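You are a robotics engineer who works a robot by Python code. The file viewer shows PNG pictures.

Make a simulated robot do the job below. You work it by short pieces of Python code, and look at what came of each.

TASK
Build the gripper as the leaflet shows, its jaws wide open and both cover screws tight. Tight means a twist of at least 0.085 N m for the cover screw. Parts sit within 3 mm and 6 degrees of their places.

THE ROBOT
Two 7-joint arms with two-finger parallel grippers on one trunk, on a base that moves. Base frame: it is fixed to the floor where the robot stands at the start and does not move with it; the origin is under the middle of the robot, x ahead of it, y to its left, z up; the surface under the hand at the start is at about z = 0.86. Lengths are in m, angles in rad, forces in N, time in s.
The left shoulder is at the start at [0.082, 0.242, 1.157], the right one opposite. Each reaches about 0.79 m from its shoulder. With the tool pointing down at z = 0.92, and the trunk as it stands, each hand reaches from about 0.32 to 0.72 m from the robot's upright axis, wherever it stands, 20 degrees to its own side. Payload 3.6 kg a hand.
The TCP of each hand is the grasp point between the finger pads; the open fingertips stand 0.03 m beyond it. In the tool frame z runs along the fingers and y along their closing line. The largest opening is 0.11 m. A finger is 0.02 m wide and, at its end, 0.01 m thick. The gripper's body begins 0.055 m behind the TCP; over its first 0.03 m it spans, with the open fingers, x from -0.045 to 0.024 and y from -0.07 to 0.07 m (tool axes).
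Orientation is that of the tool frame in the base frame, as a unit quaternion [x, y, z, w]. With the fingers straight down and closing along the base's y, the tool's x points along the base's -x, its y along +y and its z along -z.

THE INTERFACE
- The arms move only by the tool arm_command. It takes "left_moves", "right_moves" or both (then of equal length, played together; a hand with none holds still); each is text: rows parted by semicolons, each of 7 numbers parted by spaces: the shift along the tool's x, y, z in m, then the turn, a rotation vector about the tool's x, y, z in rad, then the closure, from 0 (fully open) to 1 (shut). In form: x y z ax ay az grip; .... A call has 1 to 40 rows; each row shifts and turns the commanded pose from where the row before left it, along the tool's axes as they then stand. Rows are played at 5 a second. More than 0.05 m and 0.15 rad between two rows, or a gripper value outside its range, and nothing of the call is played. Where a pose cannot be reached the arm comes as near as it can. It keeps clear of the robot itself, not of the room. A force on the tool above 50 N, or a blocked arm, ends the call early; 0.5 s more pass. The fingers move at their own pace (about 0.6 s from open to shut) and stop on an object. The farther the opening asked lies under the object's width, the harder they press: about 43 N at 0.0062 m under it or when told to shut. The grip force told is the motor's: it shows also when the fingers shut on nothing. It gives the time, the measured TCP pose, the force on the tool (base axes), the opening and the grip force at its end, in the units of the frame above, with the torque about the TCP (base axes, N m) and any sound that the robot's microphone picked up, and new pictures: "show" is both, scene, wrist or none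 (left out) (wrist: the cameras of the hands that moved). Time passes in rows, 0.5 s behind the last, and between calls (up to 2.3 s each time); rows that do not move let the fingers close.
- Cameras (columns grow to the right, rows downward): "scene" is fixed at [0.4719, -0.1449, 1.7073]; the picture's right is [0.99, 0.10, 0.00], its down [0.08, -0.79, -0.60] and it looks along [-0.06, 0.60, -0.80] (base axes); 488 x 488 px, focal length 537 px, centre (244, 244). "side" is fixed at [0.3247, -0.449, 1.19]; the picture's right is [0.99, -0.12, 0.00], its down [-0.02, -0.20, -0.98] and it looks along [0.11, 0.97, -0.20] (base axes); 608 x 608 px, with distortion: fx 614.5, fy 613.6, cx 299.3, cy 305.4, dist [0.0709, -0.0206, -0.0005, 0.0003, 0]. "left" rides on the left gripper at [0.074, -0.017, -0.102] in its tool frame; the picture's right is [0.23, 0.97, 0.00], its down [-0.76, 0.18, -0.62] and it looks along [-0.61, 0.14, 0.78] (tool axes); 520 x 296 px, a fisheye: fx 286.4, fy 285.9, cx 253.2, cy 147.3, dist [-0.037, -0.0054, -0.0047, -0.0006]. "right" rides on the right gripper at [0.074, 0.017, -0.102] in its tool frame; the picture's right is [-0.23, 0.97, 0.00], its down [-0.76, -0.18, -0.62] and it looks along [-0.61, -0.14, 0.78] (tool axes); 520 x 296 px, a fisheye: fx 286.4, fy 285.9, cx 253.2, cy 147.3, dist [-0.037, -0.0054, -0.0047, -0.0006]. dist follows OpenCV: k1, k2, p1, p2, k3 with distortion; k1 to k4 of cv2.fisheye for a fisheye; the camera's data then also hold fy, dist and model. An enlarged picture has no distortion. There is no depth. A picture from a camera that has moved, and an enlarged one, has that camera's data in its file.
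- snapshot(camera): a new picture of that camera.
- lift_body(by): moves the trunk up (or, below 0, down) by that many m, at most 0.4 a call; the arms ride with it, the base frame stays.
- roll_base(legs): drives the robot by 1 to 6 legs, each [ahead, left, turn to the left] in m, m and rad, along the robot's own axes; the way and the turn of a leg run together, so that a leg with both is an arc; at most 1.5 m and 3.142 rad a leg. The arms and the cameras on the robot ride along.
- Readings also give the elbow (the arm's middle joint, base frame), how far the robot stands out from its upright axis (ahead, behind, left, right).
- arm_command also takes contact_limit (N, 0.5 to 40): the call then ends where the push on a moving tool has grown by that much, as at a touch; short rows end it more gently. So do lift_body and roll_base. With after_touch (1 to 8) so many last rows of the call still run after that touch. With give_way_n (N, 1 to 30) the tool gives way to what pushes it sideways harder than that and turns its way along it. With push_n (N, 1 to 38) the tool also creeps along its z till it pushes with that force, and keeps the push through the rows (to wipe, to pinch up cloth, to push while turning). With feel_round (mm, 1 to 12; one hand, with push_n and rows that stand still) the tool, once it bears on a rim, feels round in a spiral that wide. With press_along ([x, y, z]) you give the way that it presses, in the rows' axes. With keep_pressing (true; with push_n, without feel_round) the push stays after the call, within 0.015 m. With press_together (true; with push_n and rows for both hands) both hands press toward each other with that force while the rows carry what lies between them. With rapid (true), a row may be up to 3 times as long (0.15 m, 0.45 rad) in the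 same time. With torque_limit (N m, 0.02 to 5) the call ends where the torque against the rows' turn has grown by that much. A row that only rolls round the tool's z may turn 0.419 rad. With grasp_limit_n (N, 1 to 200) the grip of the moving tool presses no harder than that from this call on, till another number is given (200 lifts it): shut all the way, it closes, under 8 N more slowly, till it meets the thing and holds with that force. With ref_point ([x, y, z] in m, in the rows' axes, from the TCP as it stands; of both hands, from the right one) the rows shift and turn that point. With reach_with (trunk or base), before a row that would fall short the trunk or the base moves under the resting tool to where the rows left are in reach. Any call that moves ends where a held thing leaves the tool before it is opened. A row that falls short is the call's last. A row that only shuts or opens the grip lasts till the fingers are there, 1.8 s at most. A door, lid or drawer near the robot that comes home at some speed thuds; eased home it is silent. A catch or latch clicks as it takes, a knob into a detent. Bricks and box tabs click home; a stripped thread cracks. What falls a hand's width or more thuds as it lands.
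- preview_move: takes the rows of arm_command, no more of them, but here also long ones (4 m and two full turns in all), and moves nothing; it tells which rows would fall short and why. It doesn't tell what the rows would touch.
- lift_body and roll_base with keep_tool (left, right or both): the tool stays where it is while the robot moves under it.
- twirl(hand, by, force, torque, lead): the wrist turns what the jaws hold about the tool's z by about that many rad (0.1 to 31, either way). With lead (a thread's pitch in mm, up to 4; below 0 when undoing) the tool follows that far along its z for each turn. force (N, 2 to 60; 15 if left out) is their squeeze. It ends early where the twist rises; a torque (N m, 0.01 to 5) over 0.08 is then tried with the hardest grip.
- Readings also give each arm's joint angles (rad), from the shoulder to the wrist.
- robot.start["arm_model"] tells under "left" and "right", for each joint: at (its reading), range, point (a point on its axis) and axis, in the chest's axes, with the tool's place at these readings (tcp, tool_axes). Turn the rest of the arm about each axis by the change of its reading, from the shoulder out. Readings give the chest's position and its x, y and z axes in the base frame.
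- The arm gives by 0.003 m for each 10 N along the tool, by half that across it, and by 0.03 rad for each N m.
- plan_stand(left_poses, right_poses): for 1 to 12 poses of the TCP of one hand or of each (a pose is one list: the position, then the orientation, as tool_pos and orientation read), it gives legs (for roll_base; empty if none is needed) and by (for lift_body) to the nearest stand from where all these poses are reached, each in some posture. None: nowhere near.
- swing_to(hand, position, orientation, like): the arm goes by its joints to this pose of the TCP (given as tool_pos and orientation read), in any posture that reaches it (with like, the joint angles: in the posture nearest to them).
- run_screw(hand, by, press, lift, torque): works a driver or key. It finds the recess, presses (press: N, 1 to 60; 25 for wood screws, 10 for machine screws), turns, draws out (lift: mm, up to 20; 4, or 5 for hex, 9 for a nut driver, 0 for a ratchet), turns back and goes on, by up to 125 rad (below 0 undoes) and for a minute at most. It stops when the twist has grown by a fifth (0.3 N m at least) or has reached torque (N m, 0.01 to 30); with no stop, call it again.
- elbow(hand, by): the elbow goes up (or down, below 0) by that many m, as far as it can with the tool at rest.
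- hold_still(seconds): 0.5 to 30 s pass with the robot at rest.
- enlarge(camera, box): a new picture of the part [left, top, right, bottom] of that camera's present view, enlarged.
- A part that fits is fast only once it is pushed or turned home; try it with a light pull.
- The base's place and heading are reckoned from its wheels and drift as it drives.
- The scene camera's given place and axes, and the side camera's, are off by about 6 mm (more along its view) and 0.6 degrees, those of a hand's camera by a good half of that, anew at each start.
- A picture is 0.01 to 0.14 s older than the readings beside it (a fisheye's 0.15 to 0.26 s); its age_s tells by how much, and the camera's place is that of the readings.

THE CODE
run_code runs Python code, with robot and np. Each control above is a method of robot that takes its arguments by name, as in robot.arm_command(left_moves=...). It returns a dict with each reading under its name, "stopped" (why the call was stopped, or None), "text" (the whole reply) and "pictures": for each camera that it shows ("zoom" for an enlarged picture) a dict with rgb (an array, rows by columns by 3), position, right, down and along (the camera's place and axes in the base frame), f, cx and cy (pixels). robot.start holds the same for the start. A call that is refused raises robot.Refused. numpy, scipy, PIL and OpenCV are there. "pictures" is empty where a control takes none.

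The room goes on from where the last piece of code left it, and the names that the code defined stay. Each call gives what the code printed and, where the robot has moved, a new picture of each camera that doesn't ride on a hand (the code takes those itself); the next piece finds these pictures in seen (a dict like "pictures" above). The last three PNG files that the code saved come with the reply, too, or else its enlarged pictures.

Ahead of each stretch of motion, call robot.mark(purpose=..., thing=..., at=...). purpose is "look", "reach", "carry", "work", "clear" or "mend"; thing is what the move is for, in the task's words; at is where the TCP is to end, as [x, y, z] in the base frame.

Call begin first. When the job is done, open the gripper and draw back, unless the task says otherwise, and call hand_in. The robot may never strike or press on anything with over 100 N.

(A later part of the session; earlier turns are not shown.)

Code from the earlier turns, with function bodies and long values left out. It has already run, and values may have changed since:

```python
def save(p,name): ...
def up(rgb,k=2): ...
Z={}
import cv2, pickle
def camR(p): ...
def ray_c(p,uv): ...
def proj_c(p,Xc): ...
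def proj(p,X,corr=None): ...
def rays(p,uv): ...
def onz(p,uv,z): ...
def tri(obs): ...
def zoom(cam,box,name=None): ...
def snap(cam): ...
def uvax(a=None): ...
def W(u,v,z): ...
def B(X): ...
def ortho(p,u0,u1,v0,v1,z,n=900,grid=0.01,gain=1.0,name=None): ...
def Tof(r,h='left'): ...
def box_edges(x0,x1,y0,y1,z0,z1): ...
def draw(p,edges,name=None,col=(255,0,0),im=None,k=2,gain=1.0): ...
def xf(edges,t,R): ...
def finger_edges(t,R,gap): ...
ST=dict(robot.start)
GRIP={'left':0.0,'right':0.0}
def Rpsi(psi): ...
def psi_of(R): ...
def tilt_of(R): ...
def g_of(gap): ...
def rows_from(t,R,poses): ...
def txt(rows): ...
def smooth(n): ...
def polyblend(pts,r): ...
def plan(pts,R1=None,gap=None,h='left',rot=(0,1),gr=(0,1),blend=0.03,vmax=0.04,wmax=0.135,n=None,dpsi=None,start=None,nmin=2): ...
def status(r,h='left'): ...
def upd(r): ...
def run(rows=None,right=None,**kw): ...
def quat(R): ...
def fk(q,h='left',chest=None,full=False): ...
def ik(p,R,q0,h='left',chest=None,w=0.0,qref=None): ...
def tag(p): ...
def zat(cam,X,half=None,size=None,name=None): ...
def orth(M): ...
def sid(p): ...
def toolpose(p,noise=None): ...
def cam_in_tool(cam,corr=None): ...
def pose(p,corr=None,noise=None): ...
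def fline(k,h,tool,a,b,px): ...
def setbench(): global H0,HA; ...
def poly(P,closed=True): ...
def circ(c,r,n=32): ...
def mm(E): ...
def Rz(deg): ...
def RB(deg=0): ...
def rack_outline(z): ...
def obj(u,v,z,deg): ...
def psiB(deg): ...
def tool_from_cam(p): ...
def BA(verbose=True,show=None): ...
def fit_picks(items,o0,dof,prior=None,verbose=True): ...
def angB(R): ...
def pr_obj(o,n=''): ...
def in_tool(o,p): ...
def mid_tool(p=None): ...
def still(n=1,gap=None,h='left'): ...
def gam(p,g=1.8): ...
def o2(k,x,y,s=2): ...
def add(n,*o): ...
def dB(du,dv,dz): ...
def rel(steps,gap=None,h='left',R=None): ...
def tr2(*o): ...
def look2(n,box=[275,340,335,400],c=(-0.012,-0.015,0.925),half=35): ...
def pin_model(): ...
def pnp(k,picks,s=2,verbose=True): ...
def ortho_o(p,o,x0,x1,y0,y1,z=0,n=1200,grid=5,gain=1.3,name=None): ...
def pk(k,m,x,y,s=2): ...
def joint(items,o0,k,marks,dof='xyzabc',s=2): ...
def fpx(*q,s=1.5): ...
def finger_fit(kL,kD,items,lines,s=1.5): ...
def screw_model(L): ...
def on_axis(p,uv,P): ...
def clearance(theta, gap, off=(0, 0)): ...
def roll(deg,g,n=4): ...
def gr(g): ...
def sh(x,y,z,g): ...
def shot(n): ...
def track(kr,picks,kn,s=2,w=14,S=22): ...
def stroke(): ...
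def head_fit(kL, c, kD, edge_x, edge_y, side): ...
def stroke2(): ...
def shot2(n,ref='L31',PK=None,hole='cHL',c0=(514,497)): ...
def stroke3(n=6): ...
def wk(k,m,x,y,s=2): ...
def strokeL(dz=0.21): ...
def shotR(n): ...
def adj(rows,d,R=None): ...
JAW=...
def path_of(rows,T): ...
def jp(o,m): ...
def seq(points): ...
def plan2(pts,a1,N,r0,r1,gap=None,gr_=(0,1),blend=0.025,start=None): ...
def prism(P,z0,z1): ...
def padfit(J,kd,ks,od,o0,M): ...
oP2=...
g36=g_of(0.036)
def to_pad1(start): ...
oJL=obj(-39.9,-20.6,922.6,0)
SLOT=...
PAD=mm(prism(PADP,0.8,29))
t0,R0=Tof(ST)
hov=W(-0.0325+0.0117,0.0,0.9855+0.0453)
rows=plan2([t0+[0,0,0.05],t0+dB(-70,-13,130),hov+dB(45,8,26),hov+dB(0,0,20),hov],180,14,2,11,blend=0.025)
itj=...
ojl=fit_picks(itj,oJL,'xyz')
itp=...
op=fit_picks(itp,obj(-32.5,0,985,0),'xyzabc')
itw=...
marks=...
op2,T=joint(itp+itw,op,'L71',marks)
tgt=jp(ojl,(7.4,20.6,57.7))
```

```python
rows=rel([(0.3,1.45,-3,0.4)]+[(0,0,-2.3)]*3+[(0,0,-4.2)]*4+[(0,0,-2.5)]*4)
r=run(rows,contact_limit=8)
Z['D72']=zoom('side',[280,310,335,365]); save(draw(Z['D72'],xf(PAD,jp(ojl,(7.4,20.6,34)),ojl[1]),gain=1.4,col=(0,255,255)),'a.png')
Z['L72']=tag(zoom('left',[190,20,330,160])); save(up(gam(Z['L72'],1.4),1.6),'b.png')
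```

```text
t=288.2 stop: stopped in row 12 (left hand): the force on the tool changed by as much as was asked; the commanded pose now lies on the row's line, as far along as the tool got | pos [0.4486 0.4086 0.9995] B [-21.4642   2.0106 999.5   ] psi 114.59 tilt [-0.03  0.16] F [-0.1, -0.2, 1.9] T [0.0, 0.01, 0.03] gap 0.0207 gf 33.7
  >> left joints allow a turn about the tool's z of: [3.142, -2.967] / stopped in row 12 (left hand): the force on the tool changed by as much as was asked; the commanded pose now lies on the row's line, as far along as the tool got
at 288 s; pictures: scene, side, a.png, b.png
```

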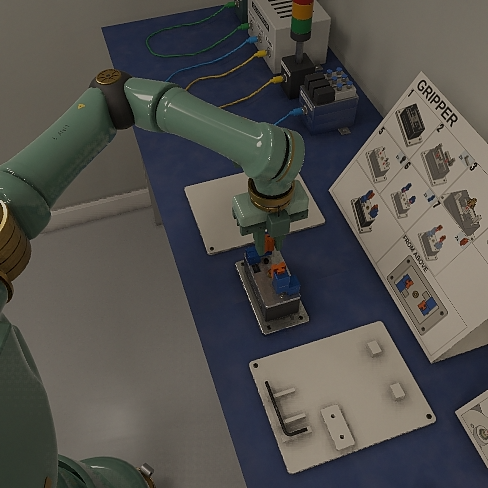

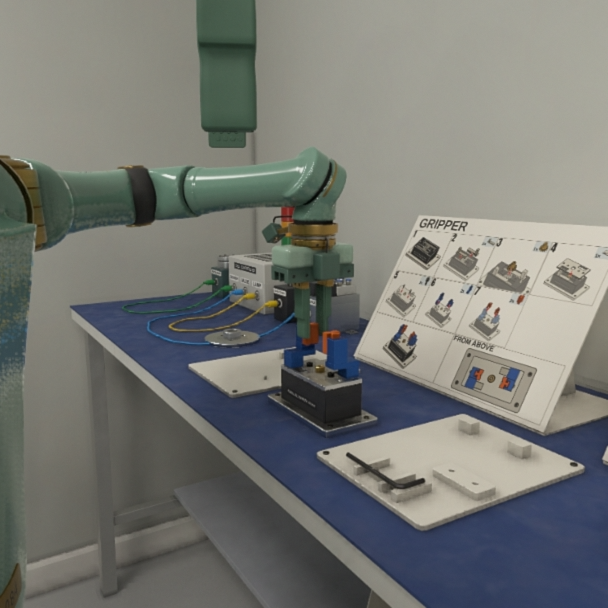

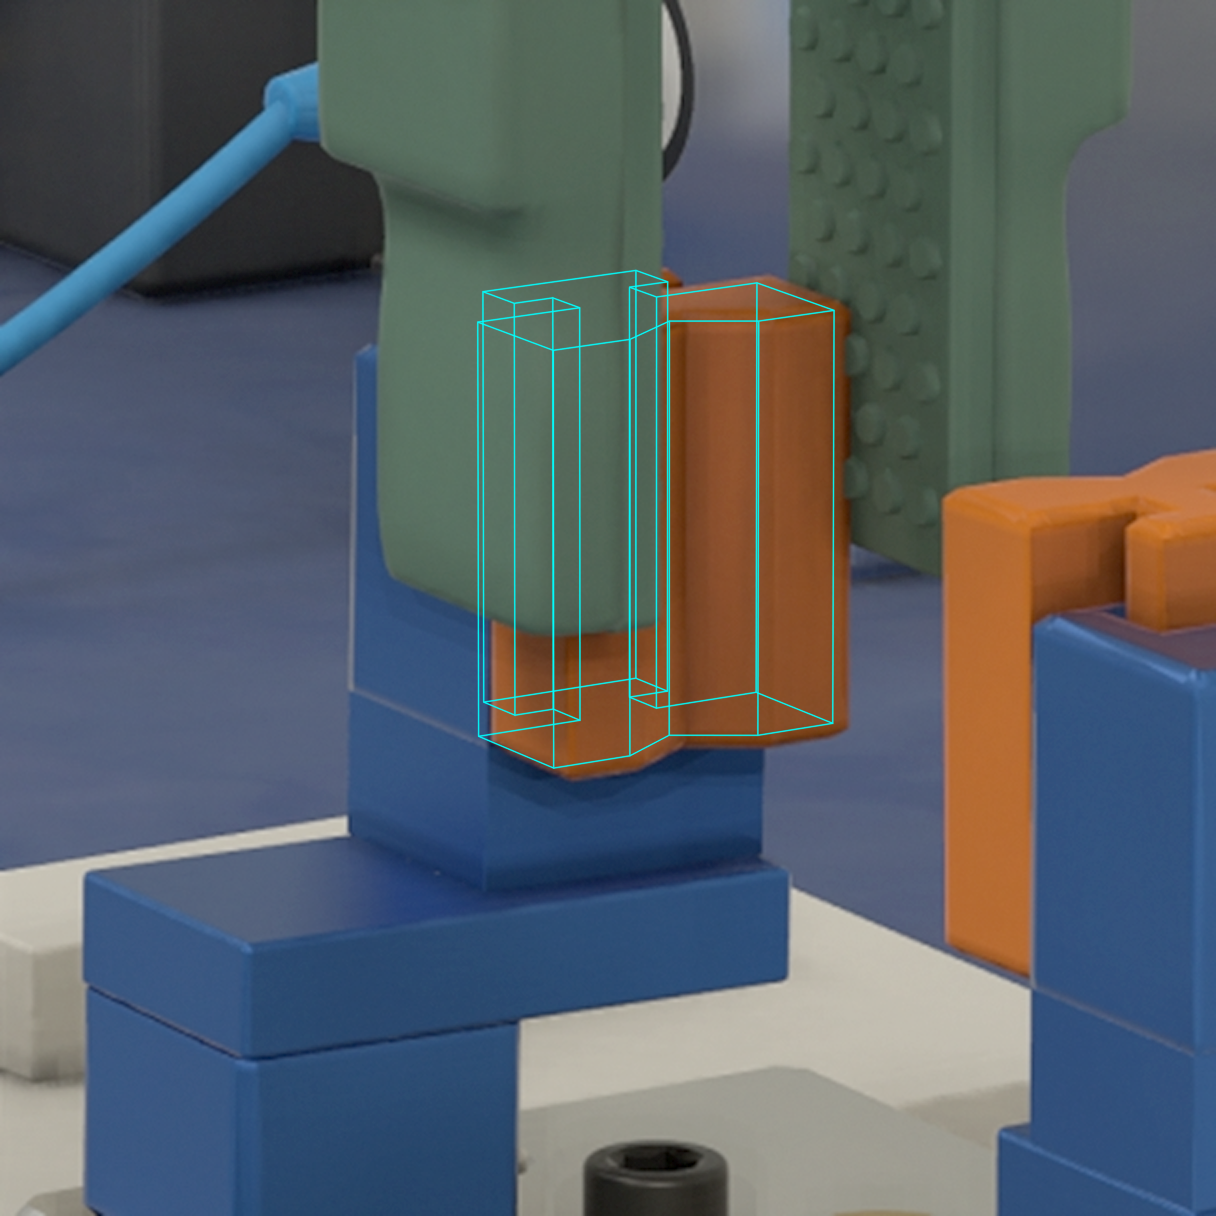

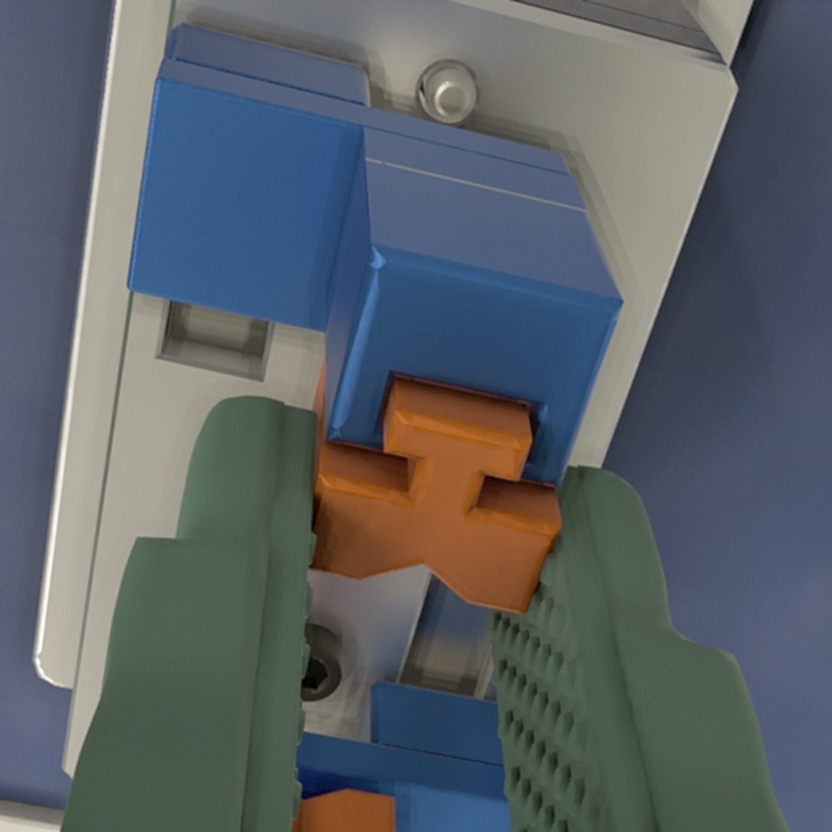

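```python
Z['JJd3']=zoom('side',[275,315,370,410])
def shift_between(a,b,box):
    x0,y0,x1,y1=box
    A=cv2.cvtColor(a['rgb'],cv2.COLOR_RGB2GRAY).astype(np.float32)[y0:y1,x0:x1]; Bm=cv2.cvtColor(b['rgb'],cv2.COLOR_RGB2GRAY).astype(np.float32)[y0:y1,x0:x1]
    M=np.eye(2,3,dtype=np.float32); cc,M=cv2.findTransformECC(A,Bm,M,cv2.MOTION_TRANSLATION,(3,100,1e-6),None,3); return M[:,2].round(2),round(cc,3)
for nm,box in {'left foot':(45,235,190,335),'right foot':(400,300,545,400),'hub':(250,312,325,375)}.items():
    print(nm,shift_between(Z['JJd'],Z['JJd3'],box))
print('px per mm of u',(proj(Z['JJd3'],W(-0.039,-0.02,0.93))-proj(Z['JJd3'],W(-0.04,-0.02,0.93))),'of v',(proj(Z['JJd3'],W(-0.04,-0.019,0.93))-proj(Z['JJd3'],W(-0.04,-0.02,0.93))))
save(up(gam(Z['JJd3'],1.4),2),'a.png')
Z['S72']=zat('scene',W(0,0,0.95),half=38); save(draw(Z['S72'],xf(JAW,*obj(-40,-20.6,922.6,0))+xf(JAW,*obj(40,20.6,922.6,180)),k=2.5,gain=1.8),'b.png')
```

```text
left foot (array([1.34, 0.33], dtype=float32), 0.976)
right foot (array([0.23, 0.25], dtype=float32), 0.961)
hub (array([0.12, 0.03], dtype=float32), 0.963)
px per mm of u [[2.2104 1.0588]] of v [[ 3.7367 -0.6509]]
at 288 s; pictures: a.png, b.png
```

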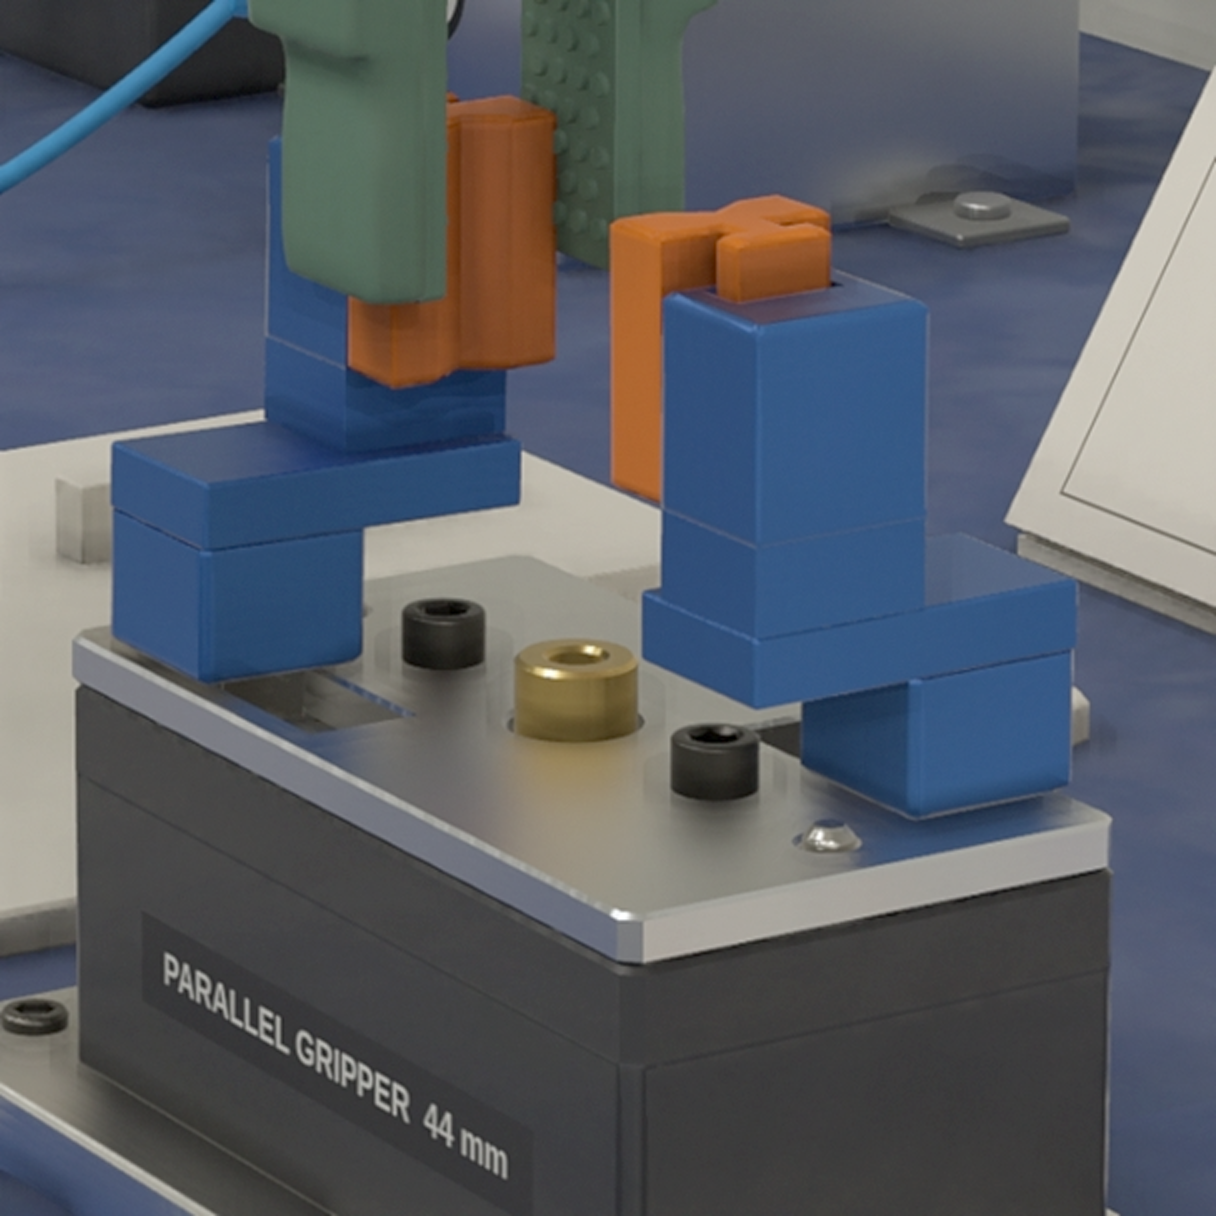

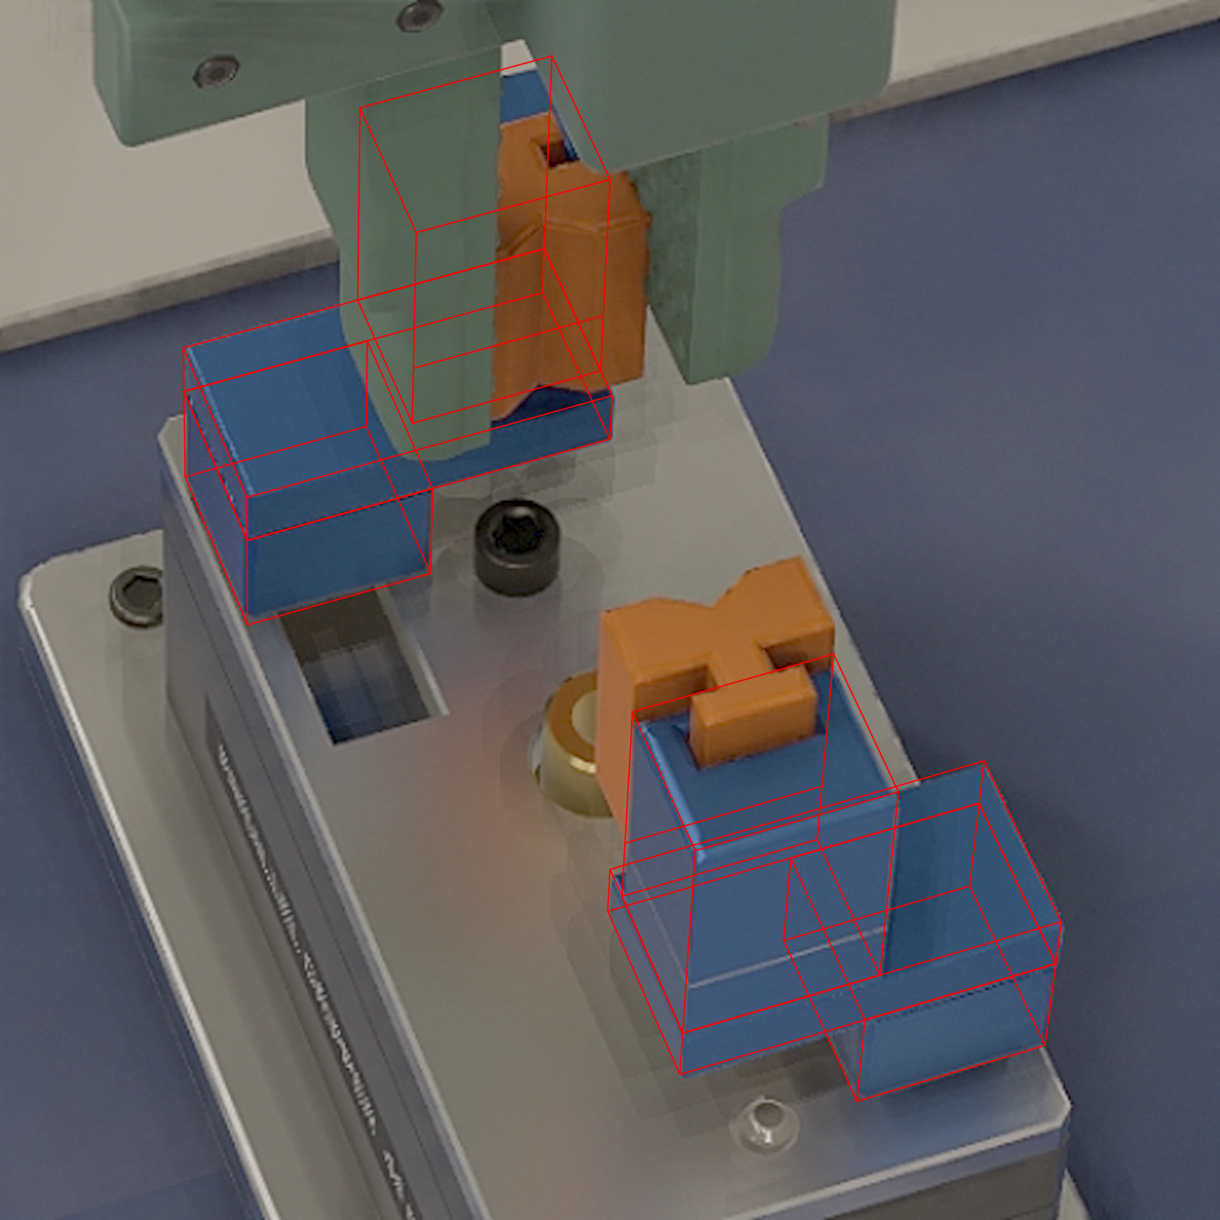

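```python
t0,R0=Tof(ST)
pend=W(-0.075,-0.055,1.115)
robot.mark(purpose='clear', thing='gripper', at=pend.tolist())
GRIP['left']=g36
rows=plan([t0+[0,0,0.06],pend],R0,gap=0.09,gr=(0.35,1),blend=0.025,vmax=0.03)
rows=np.vstack([gr(g36),rows]); print(path_of(rows,(t0,R0)).round(1))
r=run(rows)
Z['Fd']=zoom('side',[268,312,378,422]); save(up(gam(Z['Fd'],1.4),2),'a.png')
Z['Fs']=zat('scene',W(0,0,0.945),half=42); save(up(gam(Z['Fs'],1.8),2.5),'b.png')
Z['Fl']=zoom('side',[375,315,435,375]); save(up(gam(Z['Fl'],1.2),1.5),'c.png')
```

```text
[[ -21.5    2.   999.5  180.3   36. ]
 [ -21.5    2.  1008.6  180.3   36. ]
 [ -21.5    2.  1025.7  180.3   36. ]
 [ -22.8    0.6 1048.8  180.3   38.1]
 [ -32.6   -9.9 1070.7  180.3   48.5]
 [ -47.4  -25.6 1086.3  180.3   58.8]
 [ -60.4  -39.4 1099.8  180.3   69.2]
 [ -69.9  -49.6 1109.7  180.3   79.6]
 [ -75.   -55.  1115.   180.3   90. ]]
t=290.4 stop: None | pos [0.3758 0.4333 1.1157] B [ -73.9488  -54.1614 1115.7   ] psi 114.75 tilt [-0.03  0.16] F [0.3, 0.3, -0.5] T [-0.03, -0.02, 0.03] gap 0.0897 gf 0.1
  >> left joints allow a turn about the tool's z of: [3.491, -2.618]
at 290 s; pictures: scene, side, a.png, b.png, c.png
```

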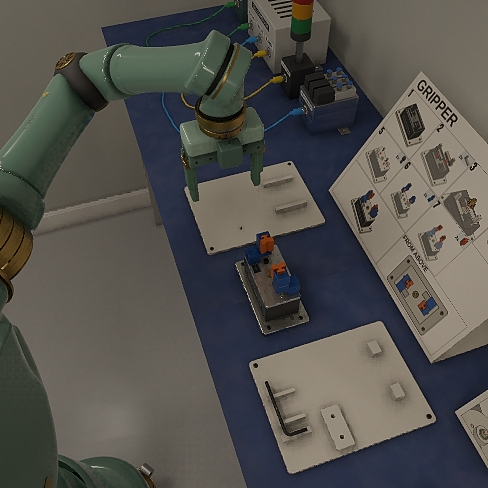

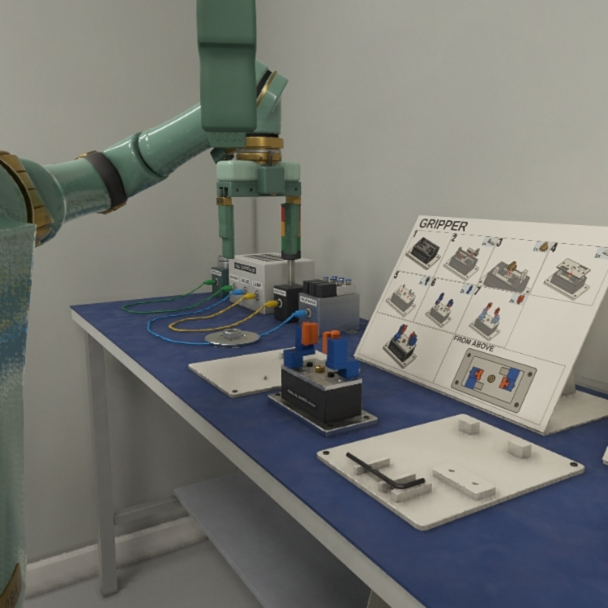

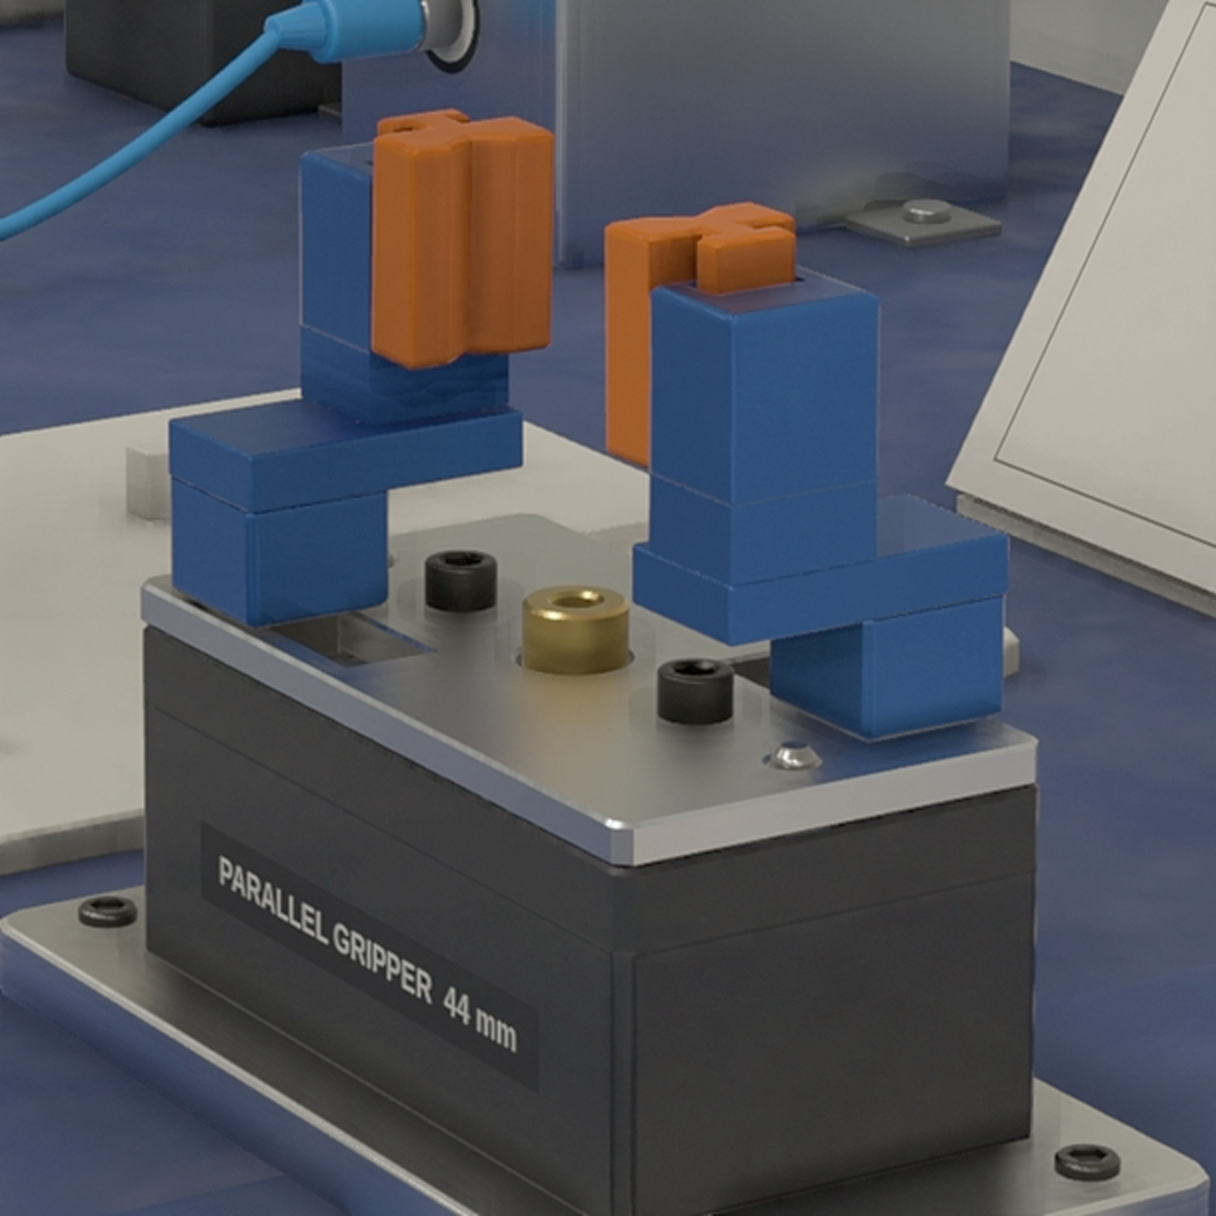

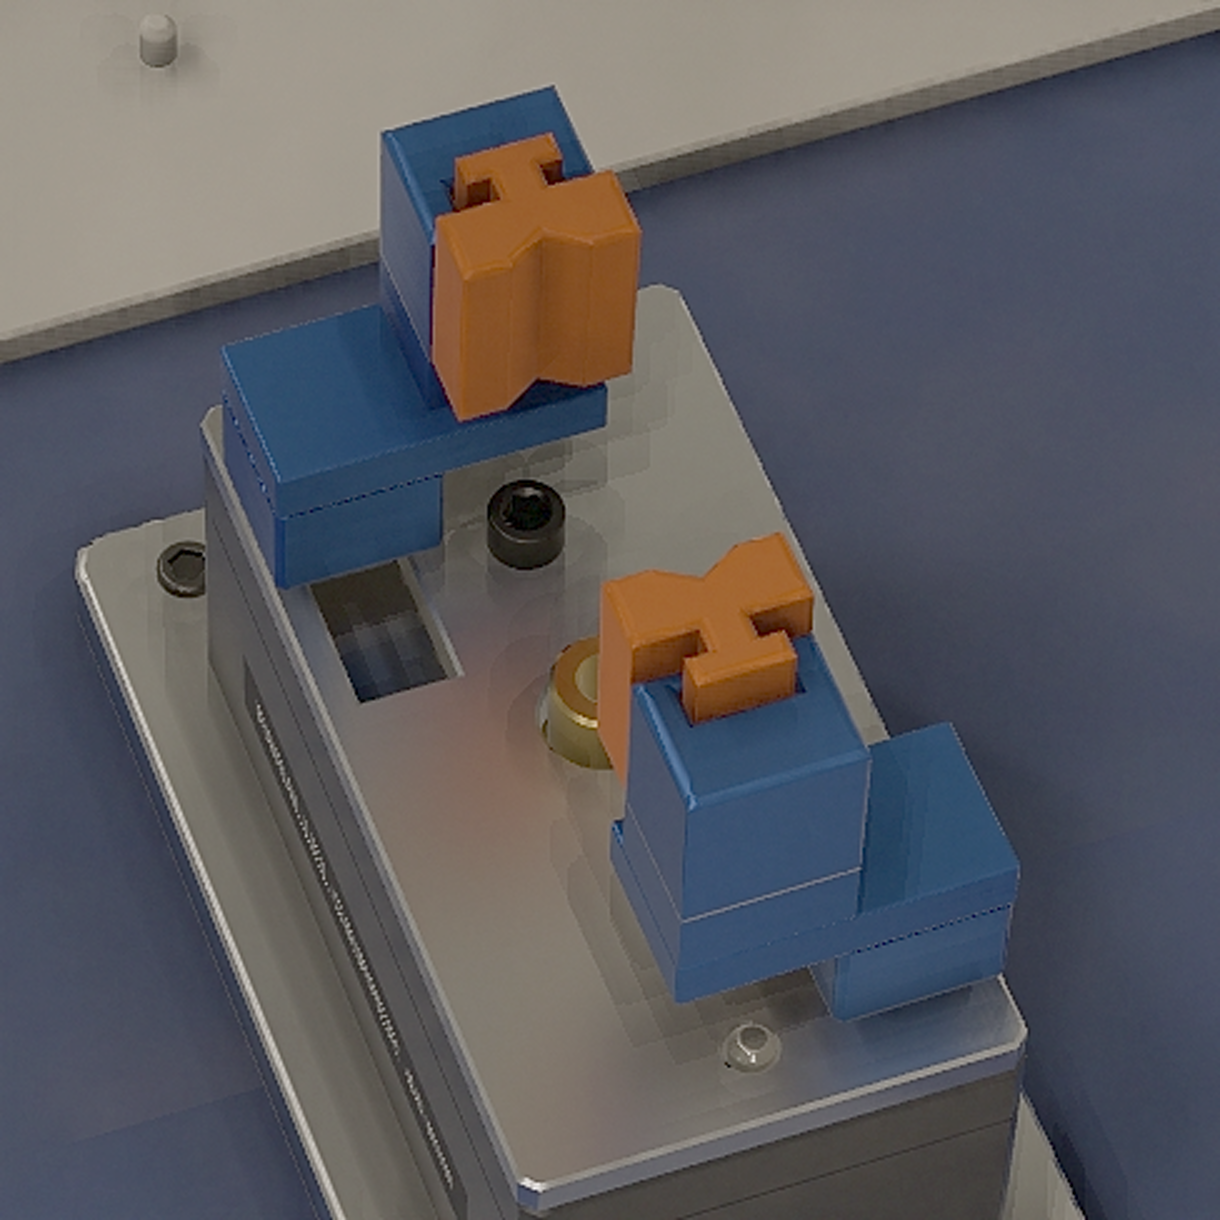

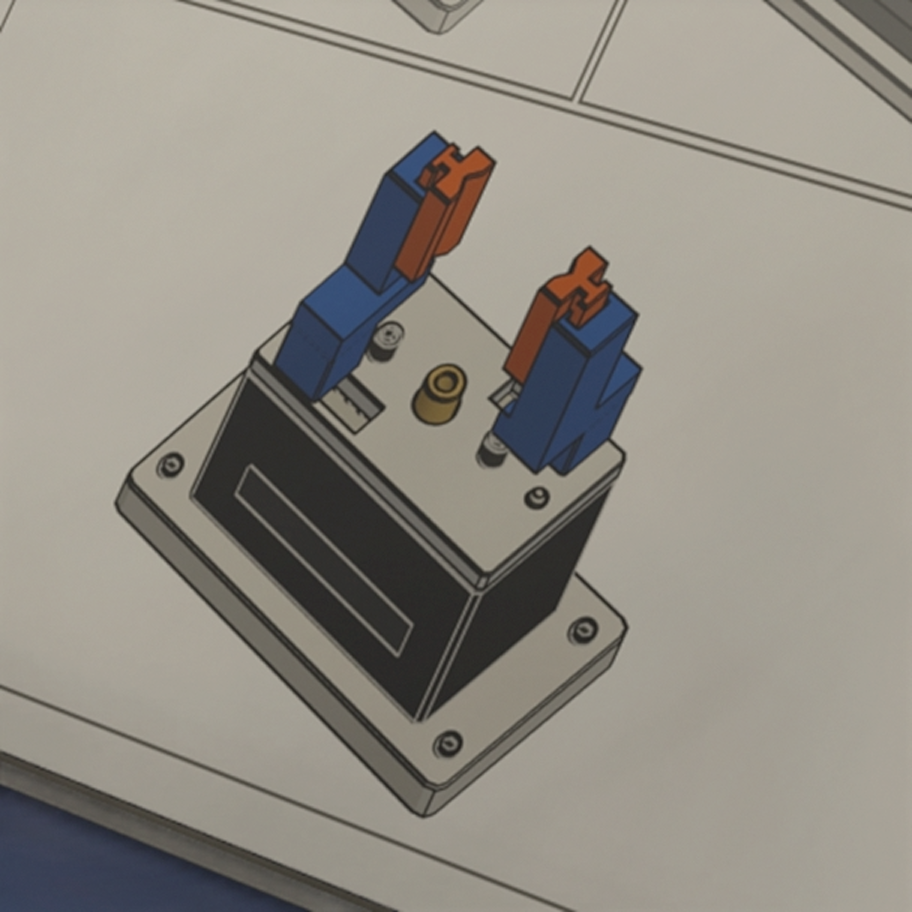

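```python
E=xf(JAW,*obj(-40,-20.6,922.5,0))+xf(JAW,*obj(40,20.6,922.5,180)); E2=xf(PAD,*obj(-32.6,0,956.5,0))+xf(PAD,*obj(32.6,0,956.5,180))
im=draw(Z['Fd'],E,gain=1.4); save(draw(Z['Fd'],E2,im=im,col=(0,255,255)),'a.png')
im=draw(Z['Fs'],E,k=2.5,gain=1.8); save(draw(Z['Fs'],E2,im=im,k=2.5,col=(0,255,255)),'b.png')
print('left pad front top corner',tr2(o2('Fd',553,134),o2('Fs',641,233,2.5)))
print('right pad front top corner',tr2(o2('Fd',606,227),o2('Fs',603,585,2.5)))
save(up(gam(zoom('scene',[175,150,445,480]),1.6),2),'c.png')
```

```text
left pad front top corner (array([-22.09,  10.71, 985.64]), array([0.04, 0.04]))
right pad front top corner (array([ 23.68, -10.99, 985.51]), array([0.01, 0.01]))
at 290 s; pictures: a.png, b.png, c.png
```

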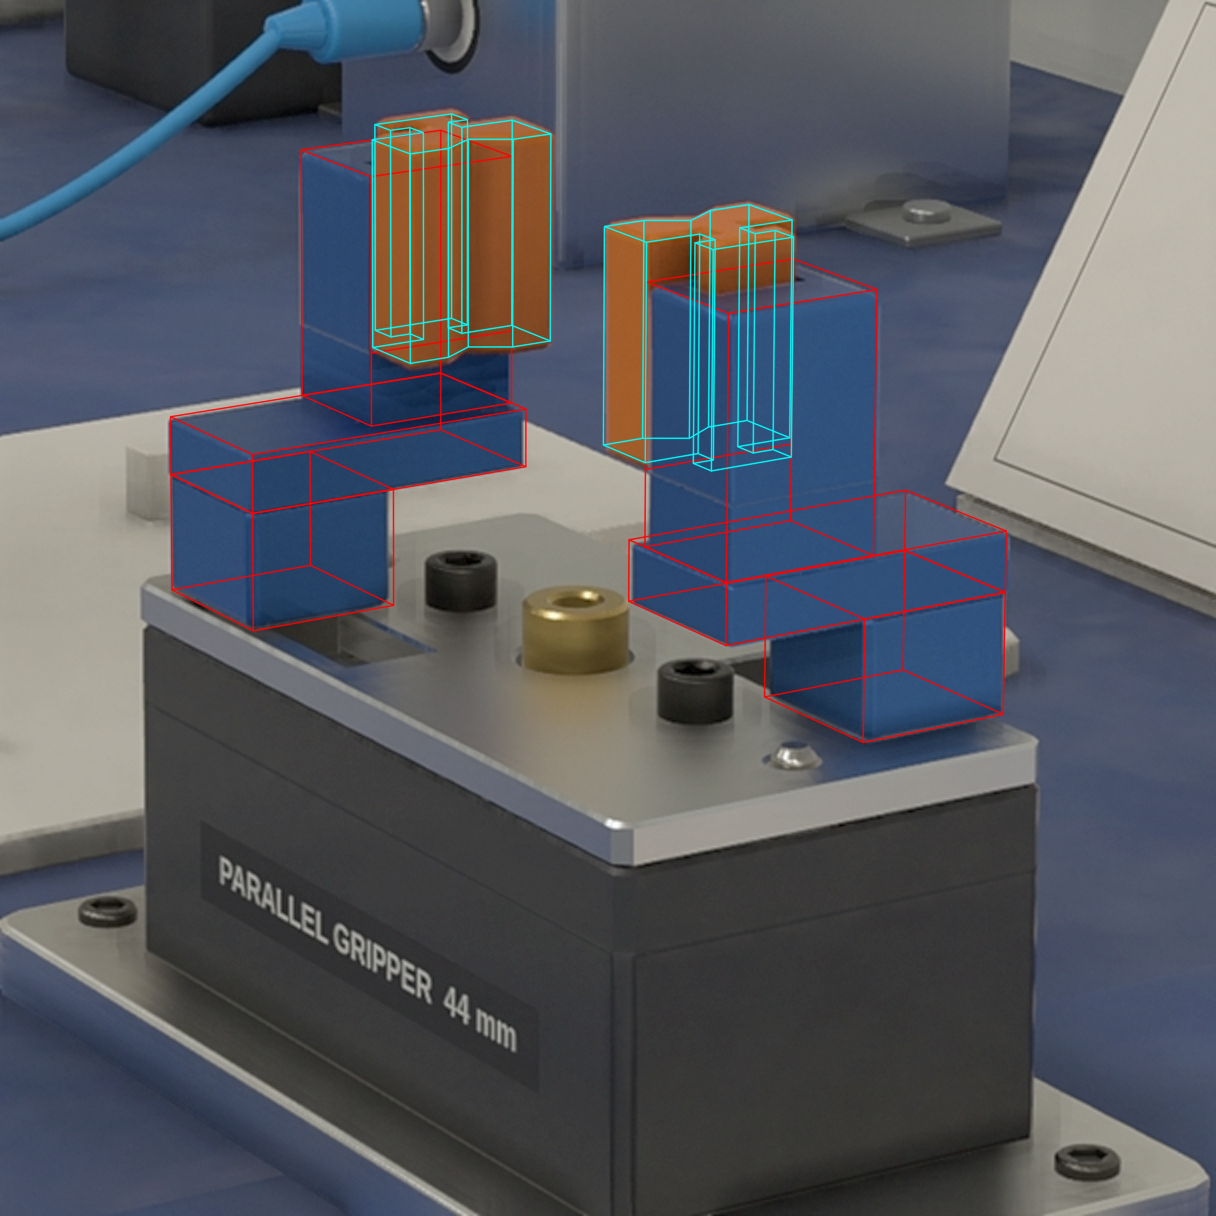

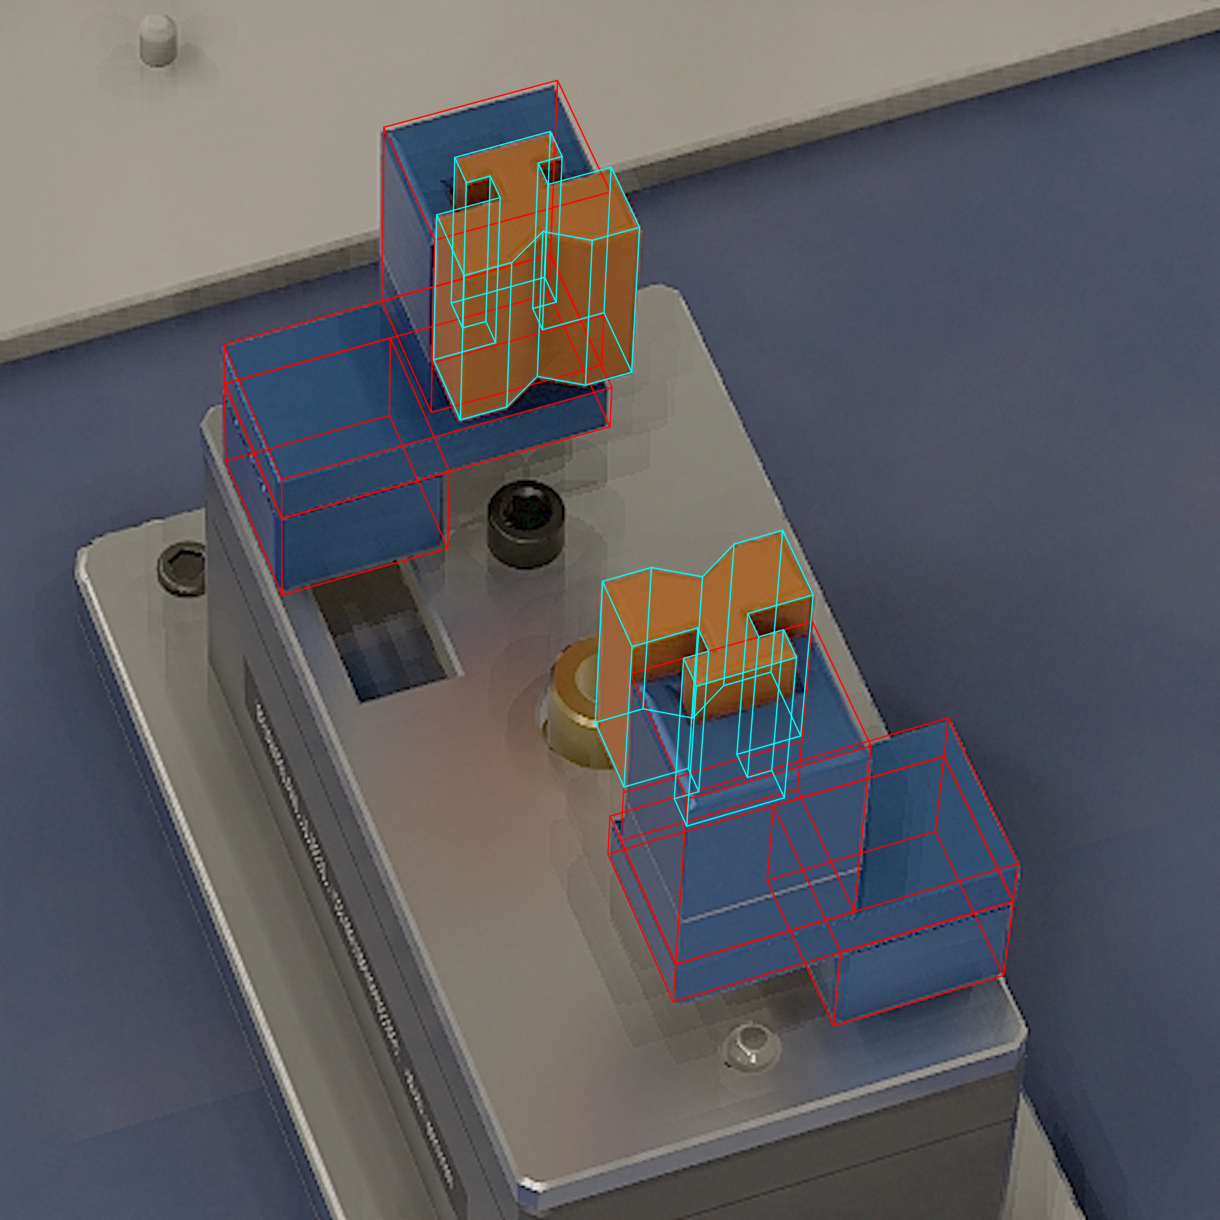

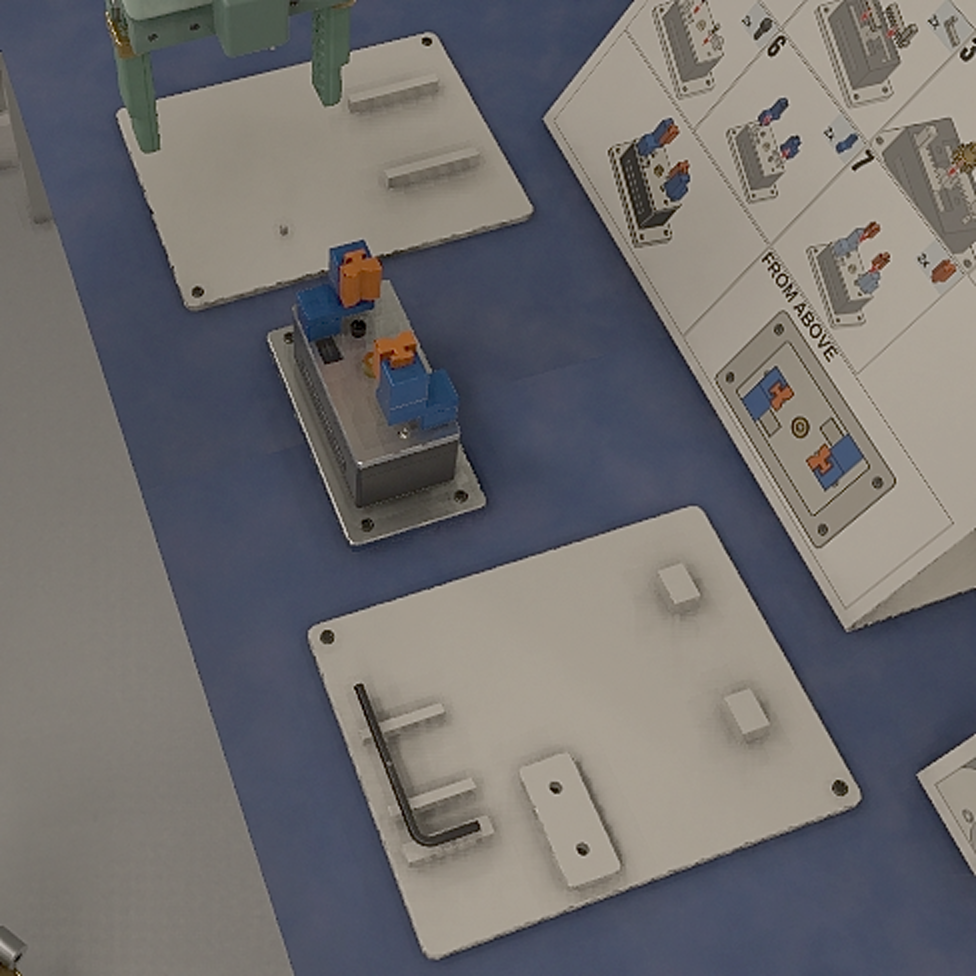

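Request:
hand_in()

```text
Handed in.
```

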